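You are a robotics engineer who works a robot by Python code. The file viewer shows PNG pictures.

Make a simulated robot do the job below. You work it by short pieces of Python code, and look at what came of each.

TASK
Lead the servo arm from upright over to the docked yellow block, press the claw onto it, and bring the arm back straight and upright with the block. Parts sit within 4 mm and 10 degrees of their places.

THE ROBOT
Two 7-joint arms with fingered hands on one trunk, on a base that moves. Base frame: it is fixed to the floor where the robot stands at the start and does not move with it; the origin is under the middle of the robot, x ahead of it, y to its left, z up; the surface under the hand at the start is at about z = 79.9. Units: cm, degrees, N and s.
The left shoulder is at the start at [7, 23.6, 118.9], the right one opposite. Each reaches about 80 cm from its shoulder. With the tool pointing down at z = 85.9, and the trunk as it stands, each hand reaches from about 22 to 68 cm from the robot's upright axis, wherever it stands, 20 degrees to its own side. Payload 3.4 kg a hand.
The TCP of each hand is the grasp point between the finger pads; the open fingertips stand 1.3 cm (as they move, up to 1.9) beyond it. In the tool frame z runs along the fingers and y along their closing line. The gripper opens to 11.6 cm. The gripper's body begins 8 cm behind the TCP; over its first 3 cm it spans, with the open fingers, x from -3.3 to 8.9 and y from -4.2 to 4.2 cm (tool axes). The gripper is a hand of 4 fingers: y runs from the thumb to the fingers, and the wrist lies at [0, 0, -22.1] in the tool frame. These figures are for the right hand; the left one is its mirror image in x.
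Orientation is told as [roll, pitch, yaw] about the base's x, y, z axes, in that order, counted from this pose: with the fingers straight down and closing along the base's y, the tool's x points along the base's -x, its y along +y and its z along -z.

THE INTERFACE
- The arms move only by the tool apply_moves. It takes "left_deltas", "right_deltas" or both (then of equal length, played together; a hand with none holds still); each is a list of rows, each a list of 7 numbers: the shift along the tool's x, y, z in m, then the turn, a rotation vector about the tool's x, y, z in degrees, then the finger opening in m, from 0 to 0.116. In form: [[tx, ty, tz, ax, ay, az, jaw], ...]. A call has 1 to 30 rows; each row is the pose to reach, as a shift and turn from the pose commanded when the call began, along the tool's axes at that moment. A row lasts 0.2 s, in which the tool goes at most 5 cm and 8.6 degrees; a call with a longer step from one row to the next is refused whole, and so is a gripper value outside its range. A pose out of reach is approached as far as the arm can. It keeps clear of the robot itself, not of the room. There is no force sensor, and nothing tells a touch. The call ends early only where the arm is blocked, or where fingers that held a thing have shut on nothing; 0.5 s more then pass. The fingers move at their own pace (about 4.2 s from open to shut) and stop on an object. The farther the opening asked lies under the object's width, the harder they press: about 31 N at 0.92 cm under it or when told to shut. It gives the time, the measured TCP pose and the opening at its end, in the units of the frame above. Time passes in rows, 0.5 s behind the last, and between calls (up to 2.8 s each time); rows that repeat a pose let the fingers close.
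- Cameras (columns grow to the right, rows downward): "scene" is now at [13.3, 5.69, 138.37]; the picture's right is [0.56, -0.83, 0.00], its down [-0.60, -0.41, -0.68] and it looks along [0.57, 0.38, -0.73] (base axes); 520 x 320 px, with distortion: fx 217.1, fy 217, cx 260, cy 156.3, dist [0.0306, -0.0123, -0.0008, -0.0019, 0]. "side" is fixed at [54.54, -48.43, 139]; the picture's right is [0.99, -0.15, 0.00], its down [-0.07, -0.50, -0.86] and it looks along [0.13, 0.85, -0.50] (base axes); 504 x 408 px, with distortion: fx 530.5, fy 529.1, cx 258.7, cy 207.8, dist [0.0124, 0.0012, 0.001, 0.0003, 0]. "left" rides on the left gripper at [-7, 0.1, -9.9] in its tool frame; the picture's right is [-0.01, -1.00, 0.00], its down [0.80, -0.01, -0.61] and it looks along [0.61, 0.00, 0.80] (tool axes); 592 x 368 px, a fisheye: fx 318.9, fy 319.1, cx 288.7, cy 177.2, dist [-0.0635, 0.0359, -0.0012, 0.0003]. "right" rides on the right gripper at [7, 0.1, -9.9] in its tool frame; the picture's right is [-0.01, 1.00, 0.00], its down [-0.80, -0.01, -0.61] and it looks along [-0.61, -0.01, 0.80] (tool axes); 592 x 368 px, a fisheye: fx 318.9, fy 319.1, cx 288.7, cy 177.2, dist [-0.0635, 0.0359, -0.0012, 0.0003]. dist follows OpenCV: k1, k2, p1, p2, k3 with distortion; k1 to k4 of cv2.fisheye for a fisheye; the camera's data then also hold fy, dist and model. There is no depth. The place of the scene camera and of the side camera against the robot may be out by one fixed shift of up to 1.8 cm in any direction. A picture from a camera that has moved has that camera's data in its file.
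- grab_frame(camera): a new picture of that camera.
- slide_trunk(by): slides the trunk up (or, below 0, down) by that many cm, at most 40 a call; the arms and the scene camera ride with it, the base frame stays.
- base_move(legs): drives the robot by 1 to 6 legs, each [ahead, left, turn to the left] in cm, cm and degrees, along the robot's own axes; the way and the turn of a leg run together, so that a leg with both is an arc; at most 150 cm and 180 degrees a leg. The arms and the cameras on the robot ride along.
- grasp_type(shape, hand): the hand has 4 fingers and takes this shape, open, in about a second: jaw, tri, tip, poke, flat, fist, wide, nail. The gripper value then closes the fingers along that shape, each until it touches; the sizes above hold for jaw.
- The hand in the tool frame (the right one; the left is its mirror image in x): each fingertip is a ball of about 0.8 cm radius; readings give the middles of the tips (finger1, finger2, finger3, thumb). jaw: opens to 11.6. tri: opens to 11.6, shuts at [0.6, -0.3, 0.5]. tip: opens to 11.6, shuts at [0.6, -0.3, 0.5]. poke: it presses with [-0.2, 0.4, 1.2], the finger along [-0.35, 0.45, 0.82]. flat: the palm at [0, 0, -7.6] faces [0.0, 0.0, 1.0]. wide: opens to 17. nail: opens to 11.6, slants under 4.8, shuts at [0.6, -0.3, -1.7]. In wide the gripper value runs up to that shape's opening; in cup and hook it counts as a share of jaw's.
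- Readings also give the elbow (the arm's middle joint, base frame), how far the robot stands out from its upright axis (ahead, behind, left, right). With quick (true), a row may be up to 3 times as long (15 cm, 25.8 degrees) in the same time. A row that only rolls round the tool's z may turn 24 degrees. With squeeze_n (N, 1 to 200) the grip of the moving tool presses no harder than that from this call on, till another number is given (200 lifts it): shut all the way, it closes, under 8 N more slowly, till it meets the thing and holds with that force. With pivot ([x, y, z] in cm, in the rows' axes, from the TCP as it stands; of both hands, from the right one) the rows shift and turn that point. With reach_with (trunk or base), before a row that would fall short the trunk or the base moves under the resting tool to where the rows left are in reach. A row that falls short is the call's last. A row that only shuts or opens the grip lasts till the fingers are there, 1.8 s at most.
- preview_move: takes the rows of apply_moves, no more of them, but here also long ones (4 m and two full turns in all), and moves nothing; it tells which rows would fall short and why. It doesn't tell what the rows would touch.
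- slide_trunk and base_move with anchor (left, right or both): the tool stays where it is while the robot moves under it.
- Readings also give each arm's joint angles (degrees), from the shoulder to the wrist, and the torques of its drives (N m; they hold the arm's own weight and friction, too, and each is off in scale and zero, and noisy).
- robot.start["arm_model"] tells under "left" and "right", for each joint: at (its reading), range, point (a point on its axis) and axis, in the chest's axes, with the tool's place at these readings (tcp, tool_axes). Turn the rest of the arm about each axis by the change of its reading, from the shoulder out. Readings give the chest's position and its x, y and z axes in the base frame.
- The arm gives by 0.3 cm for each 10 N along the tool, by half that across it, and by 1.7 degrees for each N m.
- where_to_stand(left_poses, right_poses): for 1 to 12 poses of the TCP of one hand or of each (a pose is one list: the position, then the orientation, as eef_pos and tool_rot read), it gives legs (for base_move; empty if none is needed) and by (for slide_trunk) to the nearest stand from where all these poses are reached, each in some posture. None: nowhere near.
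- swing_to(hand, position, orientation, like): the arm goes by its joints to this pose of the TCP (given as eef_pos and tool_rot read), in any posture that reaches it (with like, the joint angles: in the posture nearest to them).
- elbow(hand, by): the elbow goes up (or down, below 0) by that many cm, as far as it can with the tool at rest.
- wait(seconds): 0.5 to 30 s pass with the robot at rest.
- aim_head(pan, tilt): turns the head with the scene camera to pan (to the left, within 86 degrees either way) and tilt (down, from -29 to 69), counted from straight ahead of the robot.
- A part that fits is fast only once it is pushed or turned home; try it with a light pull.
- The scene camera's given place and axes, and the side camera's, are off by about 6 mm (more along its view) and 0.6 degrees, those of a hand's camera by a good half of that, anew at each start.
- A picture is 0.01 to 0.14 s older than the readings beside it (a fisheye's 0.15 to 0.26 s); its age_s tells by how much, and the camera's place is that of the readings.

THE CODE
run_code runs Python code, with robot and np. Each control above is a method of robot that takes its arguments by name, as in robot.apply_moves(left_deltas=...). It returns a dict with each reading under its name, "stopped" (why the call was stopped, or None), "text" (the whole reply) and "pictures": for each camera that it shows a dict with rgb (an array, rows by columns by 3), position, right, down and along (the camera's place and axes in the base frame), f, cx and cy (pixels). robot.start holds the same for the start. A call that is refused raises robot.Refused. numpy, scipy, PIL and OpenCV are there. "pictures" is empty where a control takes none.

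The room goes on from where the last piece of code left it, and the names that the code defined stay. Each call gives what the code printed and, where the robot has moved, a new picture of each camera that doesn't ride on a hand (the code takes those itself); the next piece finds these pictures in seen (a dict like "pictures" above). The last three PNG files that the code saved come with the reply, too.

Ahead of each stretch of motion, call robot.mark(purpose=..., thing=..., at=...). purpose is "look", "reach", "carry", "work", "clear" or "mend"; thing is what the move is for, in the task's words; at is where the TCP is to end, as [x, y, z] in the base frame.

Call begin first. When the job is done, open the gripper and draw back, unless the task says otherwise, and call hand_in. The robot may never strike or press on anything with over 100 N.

Request:
begin()

```text
The code runs in /workdir/runs/start0.
time_s: 0.0
left_eef_pos: [34.45, 46.85, 108.39]
left_tool_rot: [-0.1, 0.1, -0.1]
left_grip_width: 11.6
left_shape: jaw
left_fingertips: [[-1.94, 6.62, 0.5], [1.91, 6.57, 0.55], [1.94, -6.6, 0.51], [-1.92, -6.62, 0.47]]
left_joint angles: [-44.2, 82.5, 69.7, 110.8, 93.9, -115.4, 105.2]
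left_joint torques: [3.4, 8.7, 7.61, 0.16, 0.02, 0.07, -0.08]
left_elbow: [7.36, 51.31, 117.48]
right_eef_pos: [46.63, 8.35, 106.85]
right_tool_rot: [-0.1, 0.0, -0.1]
right_grip_width: 11.59
right_shape: jaw
right_fingertips: [[1.89, 6.62, 0.46], [-1.92, 6.59, 0.47], [-1.9, -6.59, 0.48], [1.9, -6.6, 0.54]]
right_joint angles: [83.0, -9.5, -59.1, 65.4, 68.5, -115.4, -22.0]
right_joint torques: [12.84, 0.06, 3.64, -0.13, 0.08, -0.16, -0.05]
right_elbow: [33.47, -16.79, 117.09]
trunk travel left (down, up): [-69.6, 24.4]
robot x, y, heading: [-0.09, 0.11, -0.1]
stands out: [51.3, 26.3, 57.1, 29.4]
chest position: [0.32, 0.19, 118.93]
chest axes: [[1.0, 0.0, -0.0023], [0.0, 1.0, -0.0021], [0.0023, 0.0021, 1.0]]
head pan, tilt: [34.1, 46.6]
at 0 s; pictures: scene, side
```

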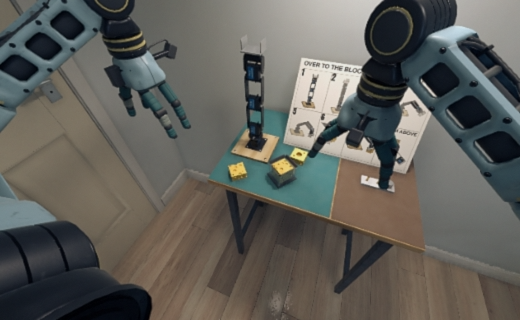

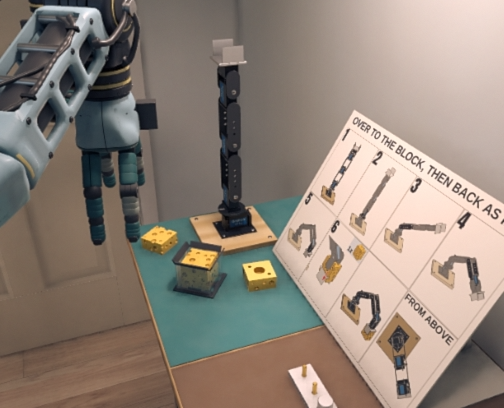

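```python
import cv2, numpy as np, json
from PIL import Image
print(robot.start.keys())
print(robot.start['arm_model'])
P={}
for c in ['scene','side','left','right']:
    r=robot.grab_frame(camera=c)
    p=r['pictures'][c]; P[c]=p
    print(c,{k:v for k,v in p.items() if k!='rgb'})
def save(p,name,box=None,s=3):
    im=p['rgb'] if isinstance(p,dict) else p
    if box: im=im[box[1]:box[3],box[0]:box[2]]
    im=cv2.resize(im,None,fx=s,fy=s,interpolation=cv2.INTER_CUBIC)
    Image.fromarray(im).save(name)
save(P['side'],'a.png',s=3);save(P['left'],'b.png',s=2);save(P['right'],'c.png',s=2)
```

```text
dict_keys(['stopped', 'text', 'time_s', 'left_eef_pos', 'left_tool_rot', 'left_grip_width', 'left_shape', 'left_fingertips', 'left_joint angles', 'left_joint torques', 'left_elbow', 'right_eef_pos', 'right_tool_rot', 'right_grip_width', 'right_shape', 'right_fingertips', 'right_joint angles', 'right_joint torques', 'right_elbow', 'trunk travel left (down, up)', 'robot x, y, heading', 'stands out', 'chest position', 'chest axes', 'head pan, tilt', 'pictures', 'arm_model'])
{'left': {'at': [-44.19, 82.52, 69.68, 110.78, 93.95, -115.42, 105.2], 'range': [[-66.0, 170.0], [-23.0, 147.0], [-147.0, 147.0], [2.0, 144.0], [-164.0, 164.0], [-115.0, 115.0], [-172.0, 172.0]], 'point': [[6.72, 16.67, 0.06], [6.72, 23.36, 0.07], [5.98, 31.5, -0.68], [6.82, 50.83, -1.2], [15.94, 51.3, 3.18], [33.89, 46.37, 12.09], [33.91, 46.39, 6.59]], 'axis': [[0.0, -1.0, -0.0021], [0.7187, 0.0014, -0.6954], [0.0905, -0.9917, 0.0915], [0.4346, -0.0433, -0.8996], [-0.8699, 0.2385, -0.4317], [-0.2626, -0.9649, -0.0038], [-0.0036, -0.003, 1.0]], 'slides': [False, False, False, False, False, False, False], 'tcp': [33.97, 46.44, -10.05], 'tool_axes': [[-1.0, 0.0004, -0.0036], [0.0004, 1.0, 0.003], [0.0036, 0.003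, -1.0]]}, 'right': {'at': [82.96, -9.5, -59.08, 65.42, 68.52, -115.37, -21.96], 'range': [[-66.0, 170.0], [-23.0, 147.0], [-147.0, 147.0], [2.0, 144.0], [-164.0, 164.0], [-115.0, 115.0], [-172.0, 172.0]], 'point': [[6.72, -17.17, -0.01], [6.72, -23.86, -0.02], [14.76, -22.5, -0.99], [33.28, -16.91, -1.74], [39.18, -9.36, 1.51], [46.11, 7.92, 10.42], [46.13, 7.93, 4.92]], 'axis': [[0.0, -1.0, -0.0021], [-0.1202, 0.0021, -0.9927], [0.9791, 0.1653, -0.1183], [0.1874, -0.5086, 0.8404], [0.3357, 0.8372, 0.4318], [0.9277, -0.3734, 0.0029], [0.0041, 0.0024, -1.0]], 'slides': [False, False, False, False, False, False, False], 'tcp': [46.2, 7.97, -11.72], 'tool_axes': [[-1.0, -0.0006, -0.0041], [-0.0006, 1.0, 0.0024], [0.0041, 0.0024, -1.0]]}}
scene {'position': array([ 13.3 ,   5.69, 138.37]), 'right': array([ 5.613e-01, -8.276e-01,  4.000e-04]), 'down': array([-0.6029, -0.4093, -0.6849]), 'along': array([ 0.567 ,  0.3842, -0.7286]), 'f': 217.1, 'cx': 260.0, 'cy': 156.3, 'fy': 217.0, 'dist': array([ 0.0306, -0.0123, -0.0008, -0.0019,  0.    ]), 'model': 'radial', 'age_s': 0.074}
side {'position': array([ 54.54, -48.43, 139.  ]), 'right': array([ 0.9893, -0.1461,  0.    ]), 'down': array([-0.0737, -0.4992, -0.8633]), 'along': array([ 0.1261,  0.8541, -0.5046]), 'f': 530.5, 'cx': 258.7, 'cy': 207.8, 'fy': 529.1, 'dist': array([0.0124, 0.0012, 0.001 , 0.0003, 0.    ]), 'model': 'radial', 'age_s': 0.088}
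left {'position': array([ 41.52,  46.88, 118.44]), 'right': array([ 6.3e-03, -1.0e+00,  1.0e-04]), 'down': array([-0.7935, -0.005 ,  0.6085]), 'along': array([-0.6085, -0.0038, -0.7936]), 'f': 318.9, 'cx': 288.7, 'cy': 177.2, 'fy': 319.1, 'dist': array([-0.0635,  0.0359, -0.0012,  0.0003]), 'model': 'fisheye', 'age_s': 0.18}
right {'position': array([ 39.71,   8.59, 116.92]), 'right': array([ 0.0081,  1.    , -0.0019]), 'down': array([ 0.7944, -0.0053,  0.6075]), 'along': array([ 0.6074, -0.0064, -0.7944]), 'f': 318.9, 'cx': 288.7, 'cy': 177.2, 'fy': 319.1, 'dist': array([-0.0635,  0.0359, -0.0012,  0.0003]), 'model': 'fisheye', 'age_s': 0.202}
at 0 s; pictures: a.png, b.png, c.png
```

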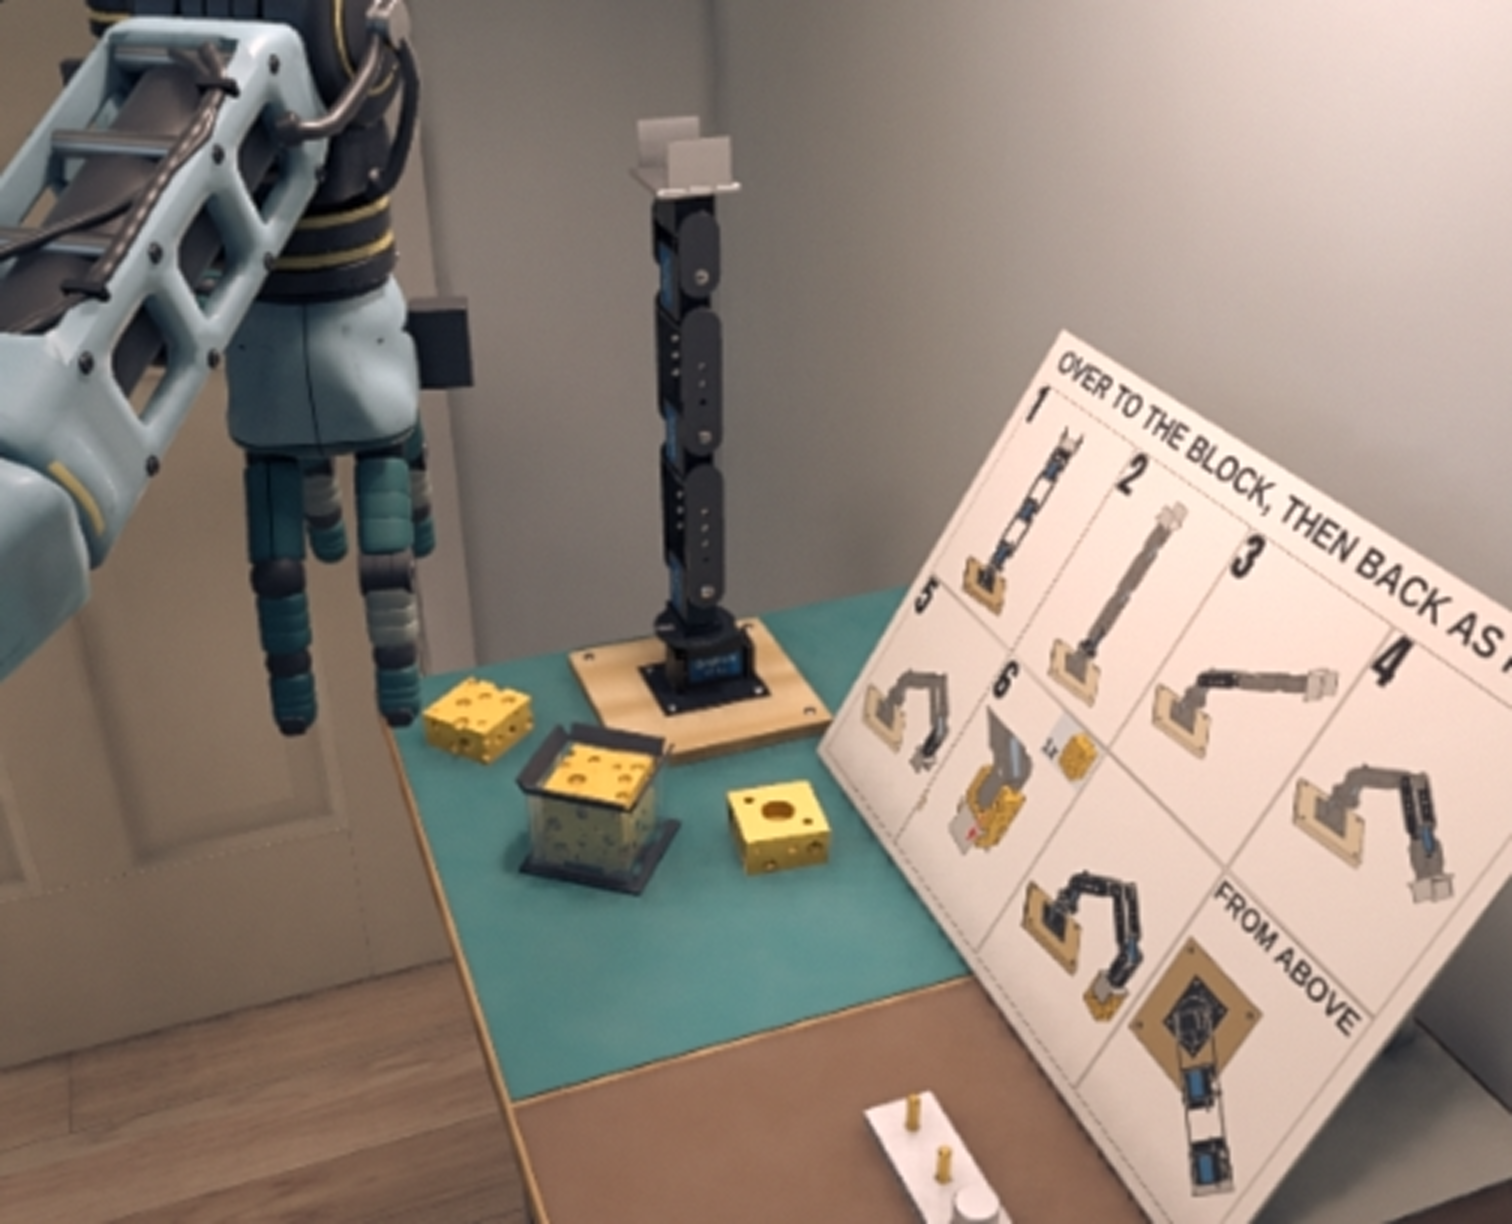

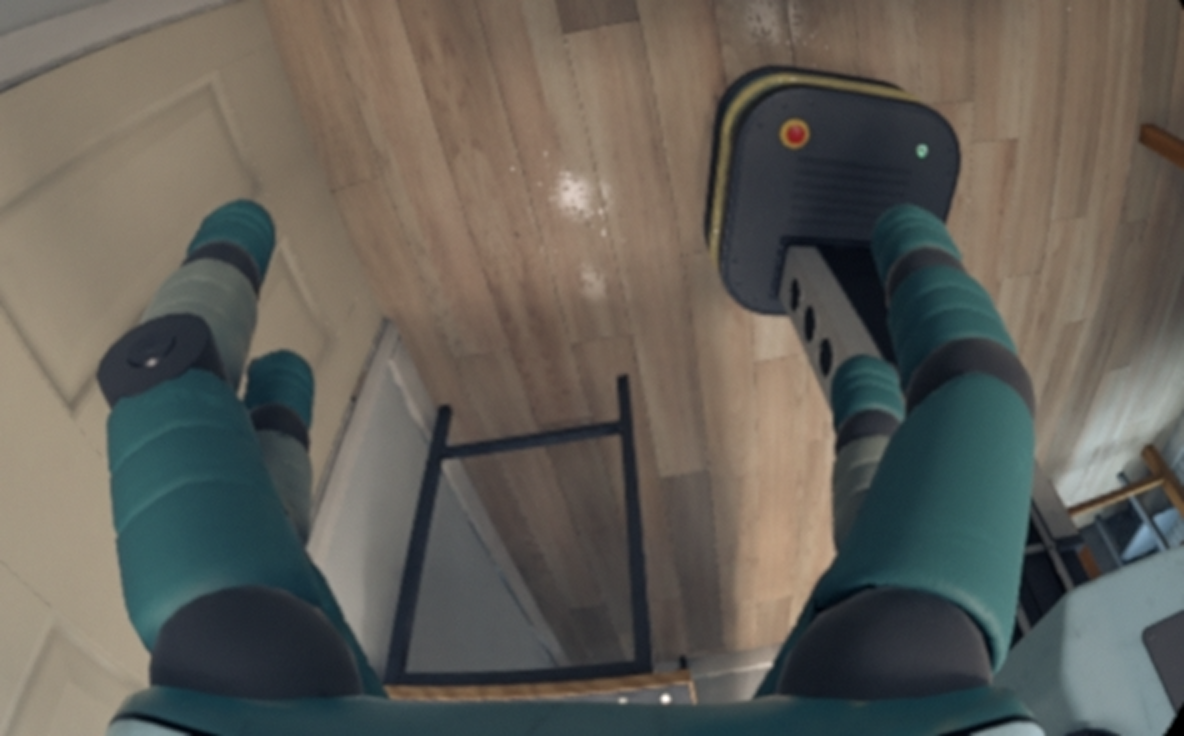

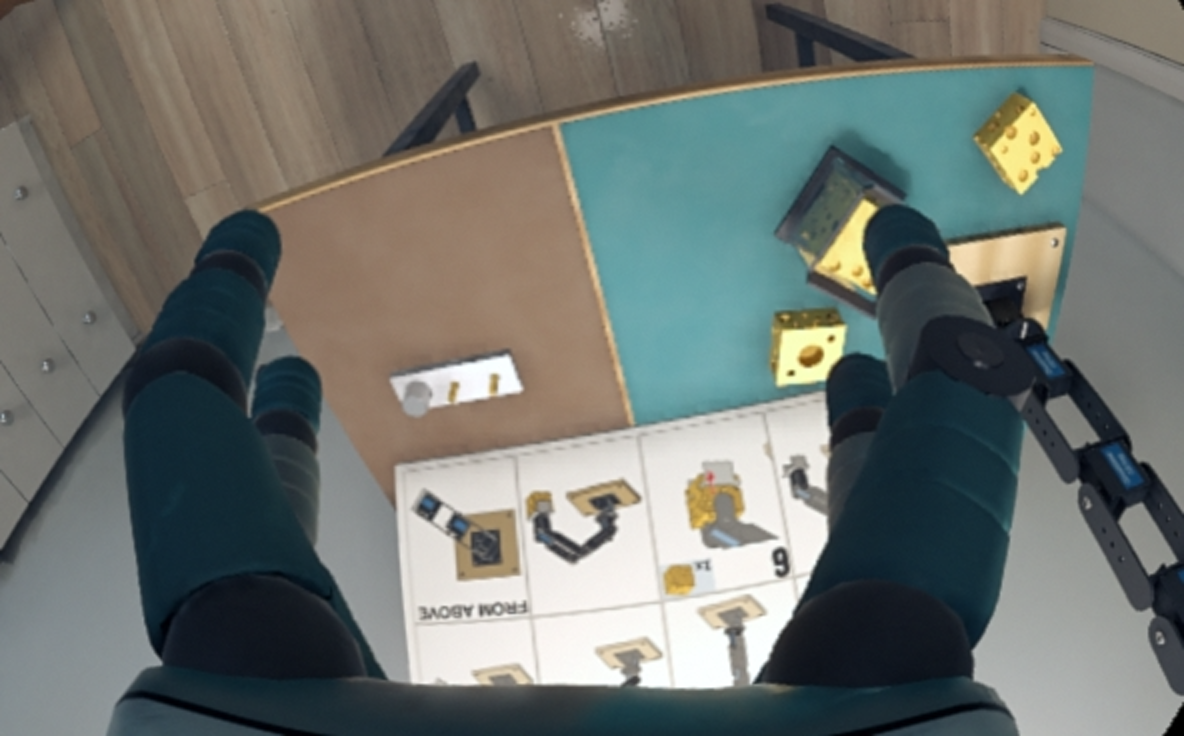

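```python
def avg(c,n=8):
    ims=[]
    for i in range(n):
        p=robot.grab_frame(camera=c)['pictures'][c]; ims.append(p['rgb'].astype(float))
    p=dict(p); p['rgb']=np.clip(np.mean(ims,0),0,255).astype(np.uint8); return p
for c in ['scene','side','right']: P[c]=avg(c)
save(P['scene'],'a.png',(200,25,440,210),6);save(P['side'],'b.png',(270,100,504,408),5);save(P['right'],'c.png',(180,170,440,350),6)
```

```text
at 0 s; pictures: a.png, b.png, c.png
```

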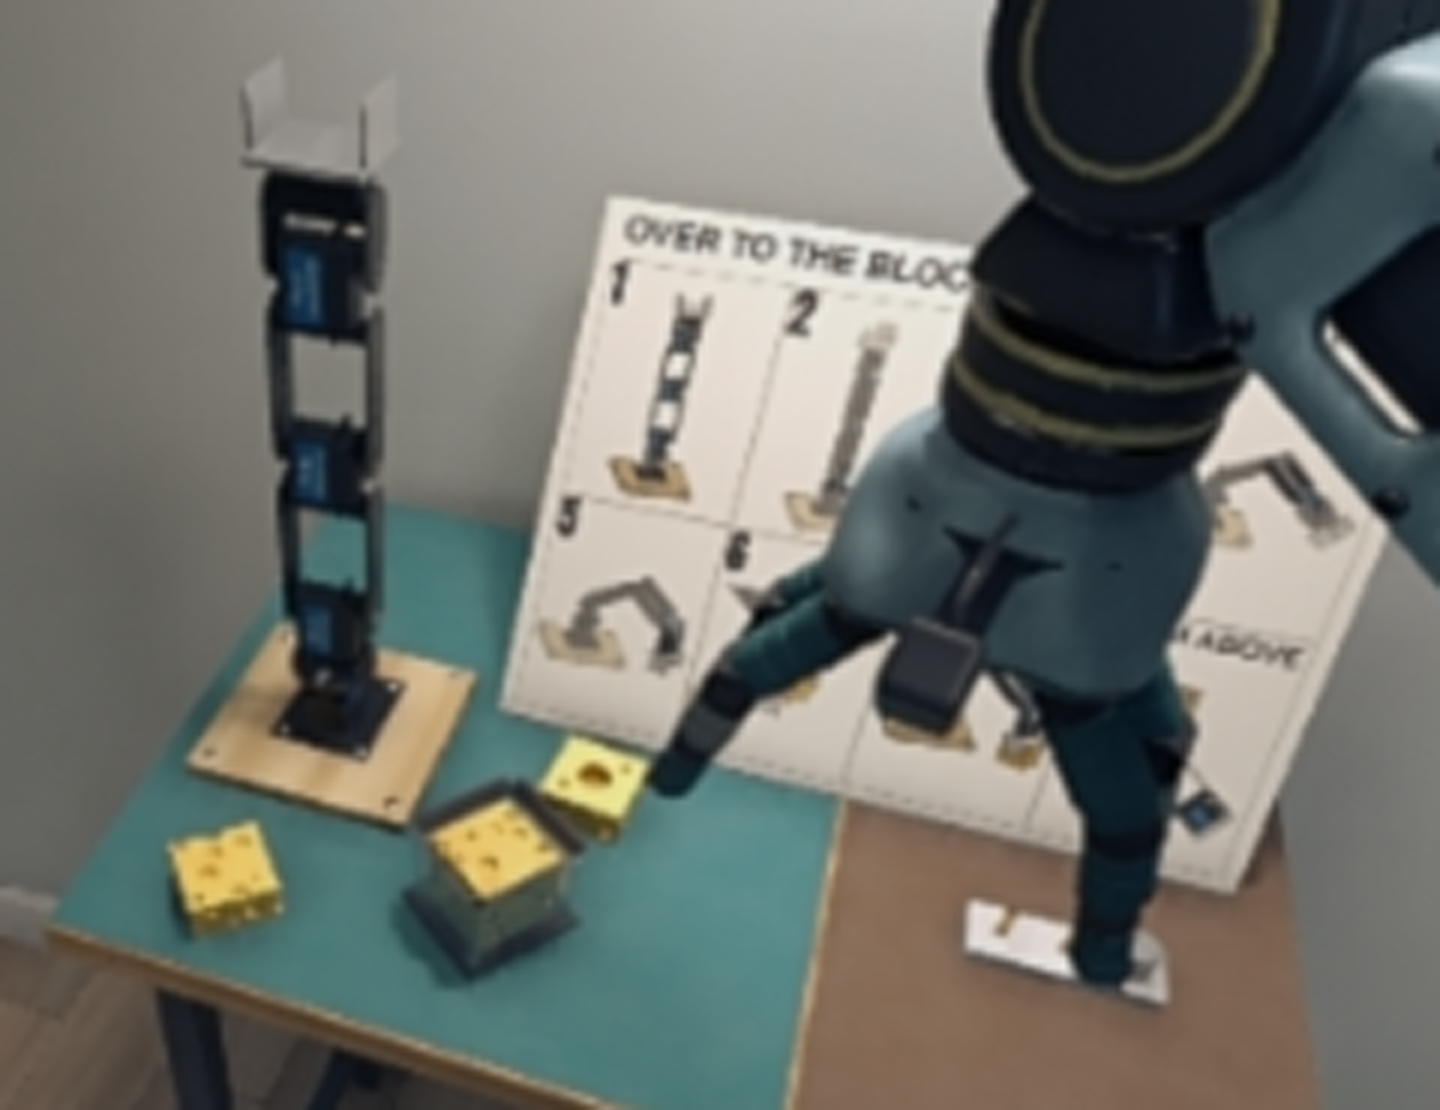

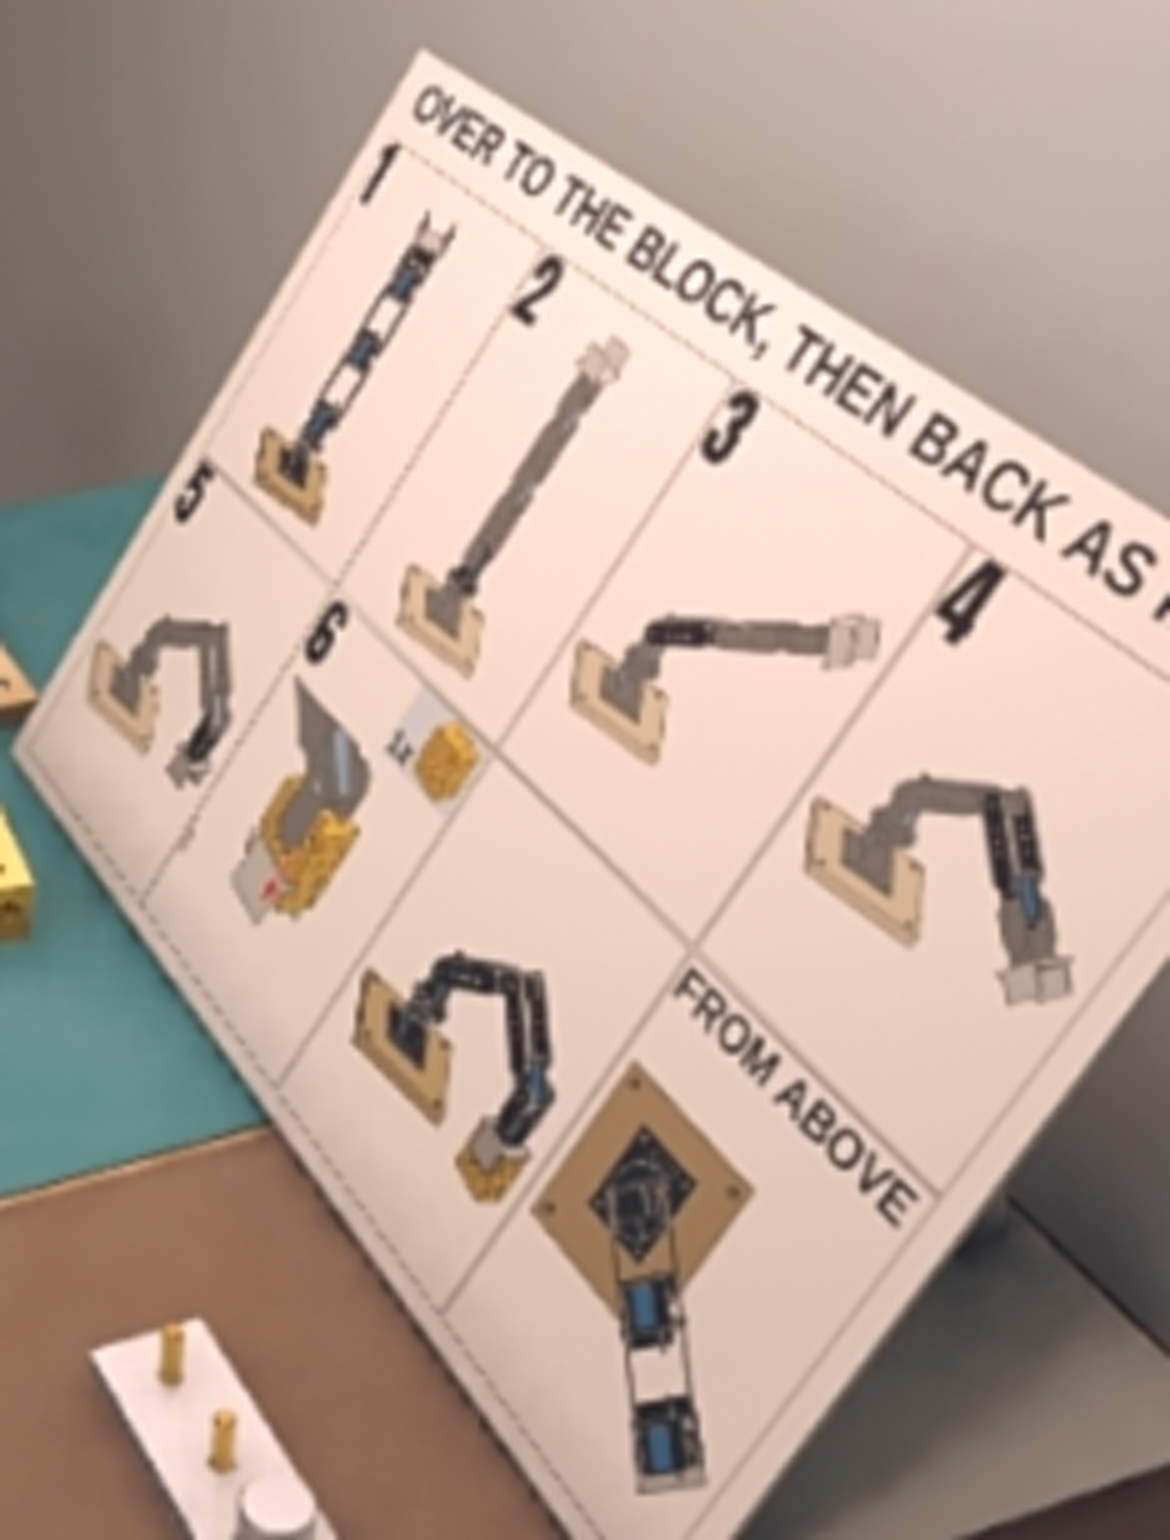

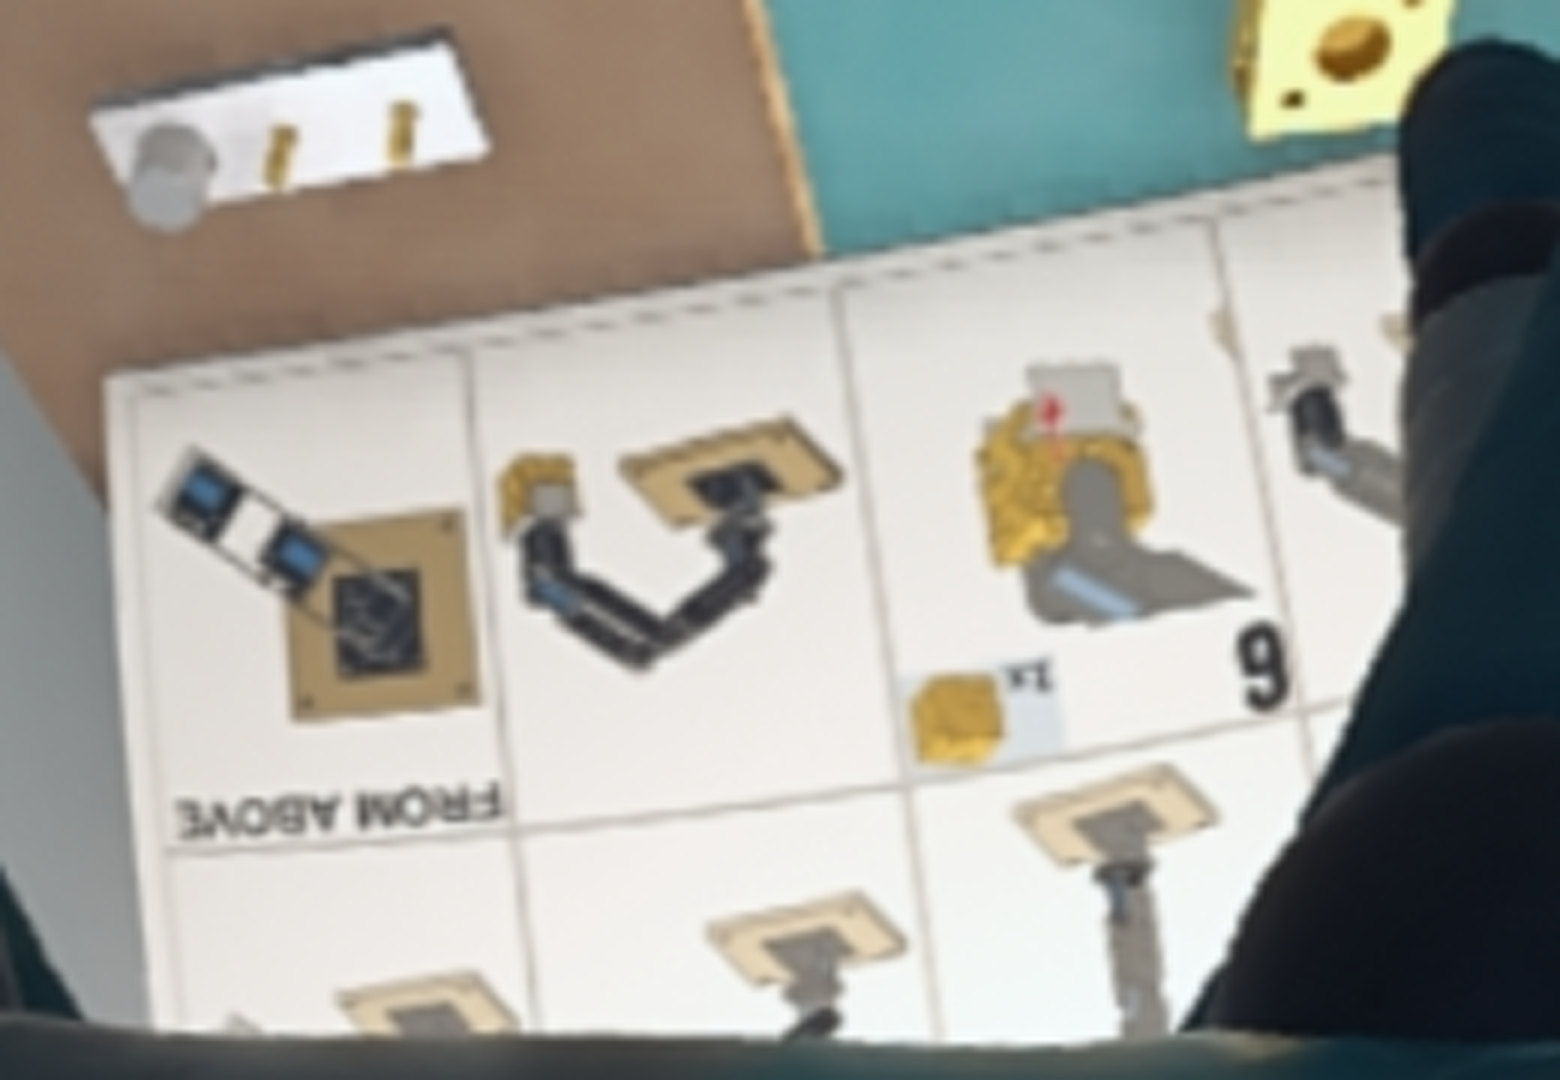

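```python
def crop(p,name,box,s=8,grid=10,pts=None,gamma=1.0,lines=None):
    im=p['rgb'] if isinstance(p,dict) else p
    x0,y0,x1,y1=box
    im=im[y0:y1,x0:x1]
    if gamma!=1: im=(255*(im/255.)**gamma).astype(np.uint8)
    im=cv2.resize(im,None,fx=s,fy=s,interpolation=cv2.INTER_CUBIC).copy()
    T=lambda u,v:(int(round((u-x0+.5)*s-.5)),int(round((v-y0+.5)*s-.5)))
    if grid:
        for u in range(-(-x0//grid)*grid,x1,grid):
            X=T(u,0)[0]; cv2.line(im,(X,0),(X,8),(255,255,0),1); cv2.putText(im,str(u),(X-12,20),0,.4,(255,255,0),1)
            for v in range(-(-y0//grid)*grid,y1,grid): cv2.circle(im,T(u,v),1,(0,255,255),-1)
        for v in range(-(-y0//grid)*grid,y1,grid):
            Y=T(0,v)[1]; cv2.line(im,(0,Y),(8,Y),(255,255,0),1); cv2.putText(im,str(v),(10,Y+4),0,.4,(255,255,0),1)
    if lines is not None:
        for a,b in lines: cv2.line(im,T(*a),T(*b),(0,255,0),1,cv2.LINE_AA)
    if pts is not None:
        for u,v in pts: cv2.circle(im,T(u,v),3,(255,0,0),1)
    Image.fromarray(im).save(name)
crop(P['side'],'a.png',(195,30,265,160),11,gamma=.6)
crop(P['side'],'b.png',(135,180,295,305),9,gamma=.7)
crop(P['scene'],'c.png',(220,28,320,195),9,gamma=.6)
```

```text
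at 0 s; pictures: a.png, b.png, c.png
```

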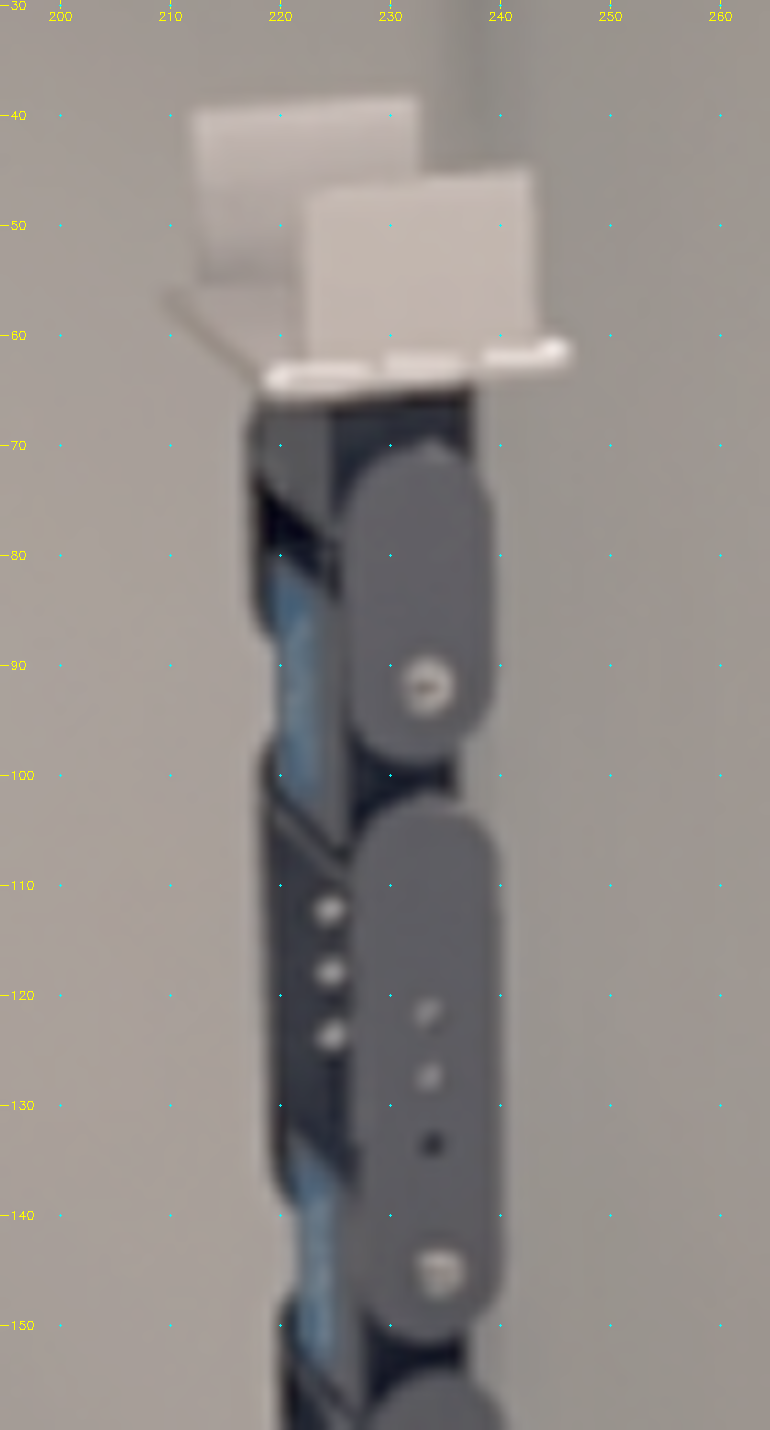

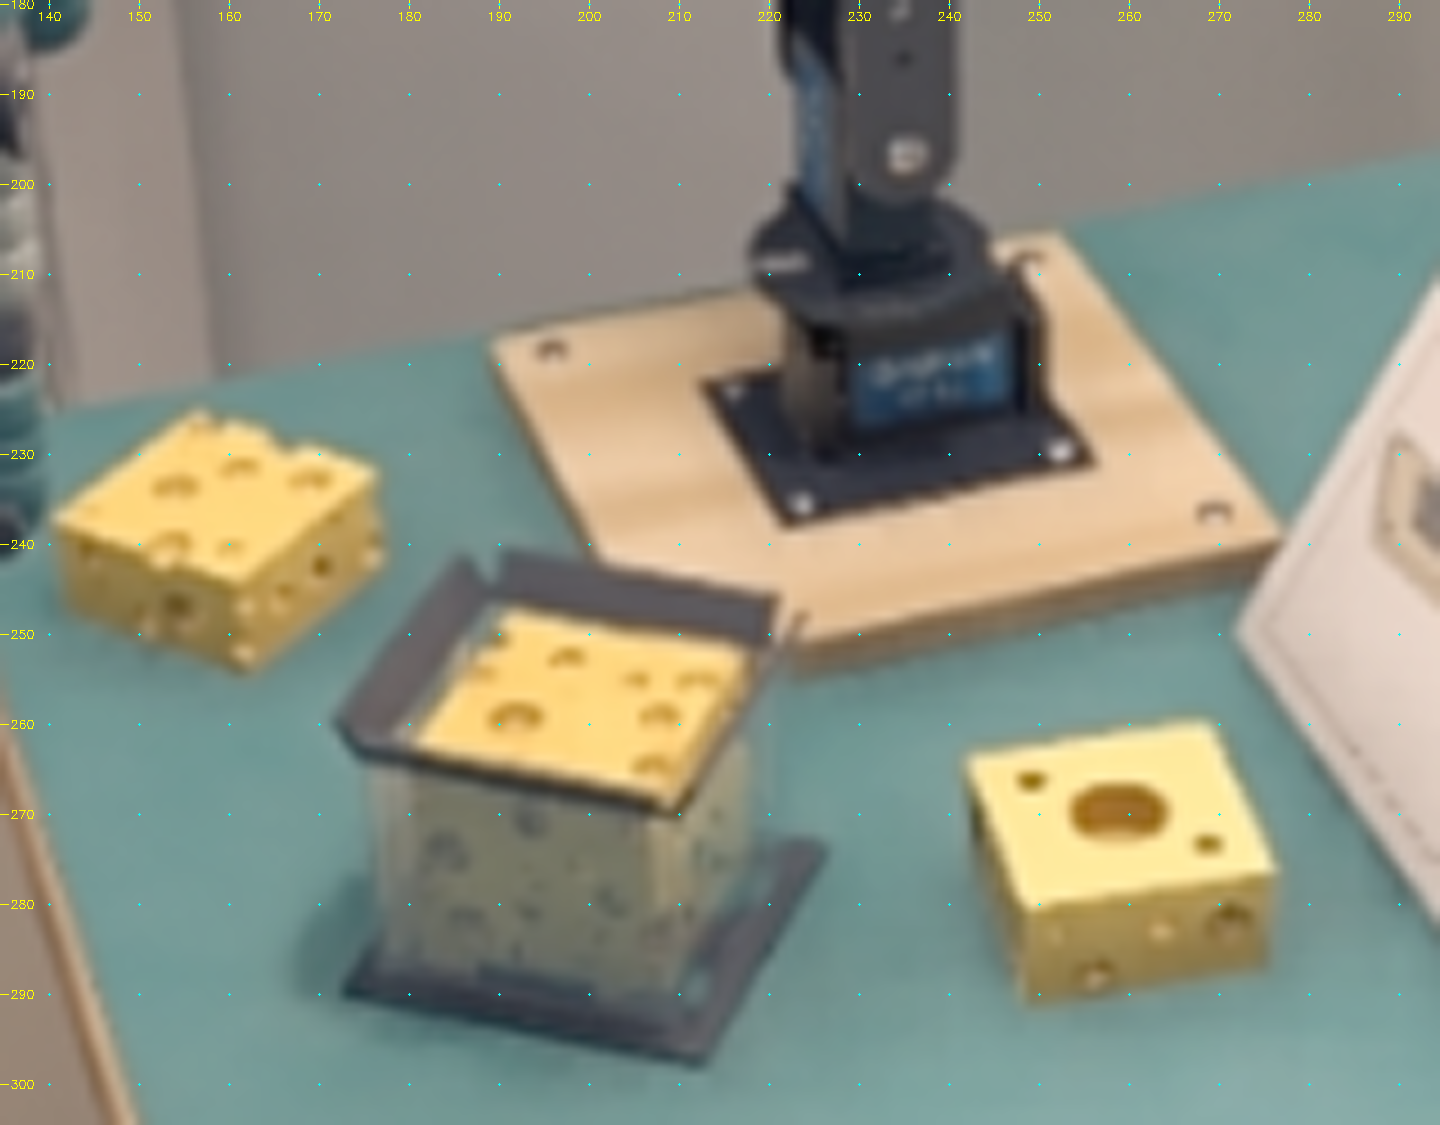

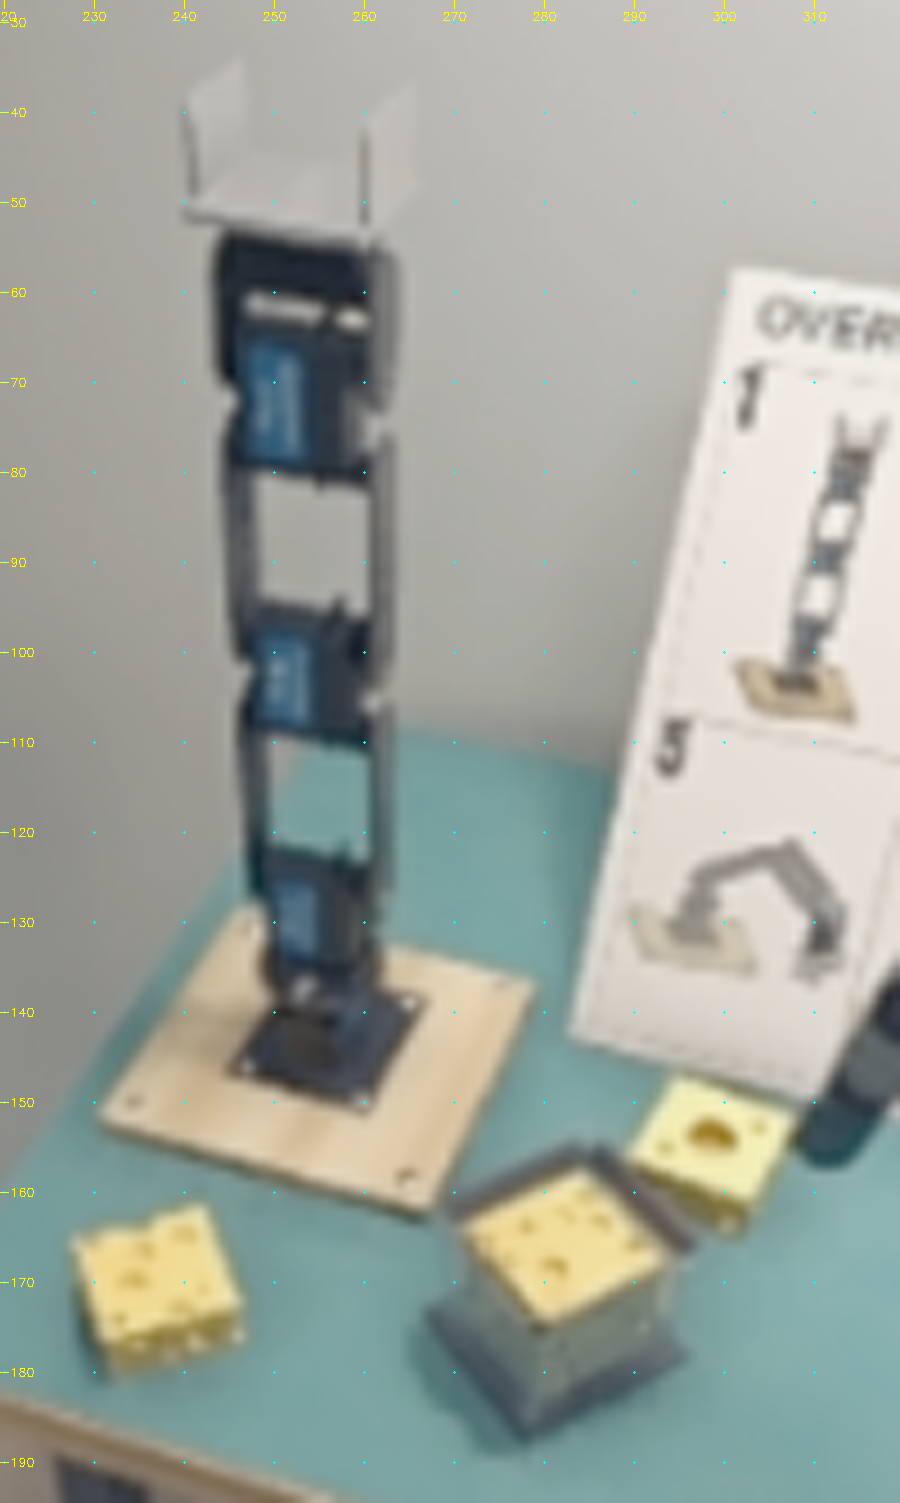

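```python
crop(P['right'],'a.png',(375,20,555,205),8,gamma=.7)
crop(P['right'],'b.png',(480,125,592,368),6,gamma=.6)
crop(P['side'],'c.png',(70,160,160,260),10,gamma=.6)
```

```text
at 0 s; pictures: a.png, b.png, c.png
```

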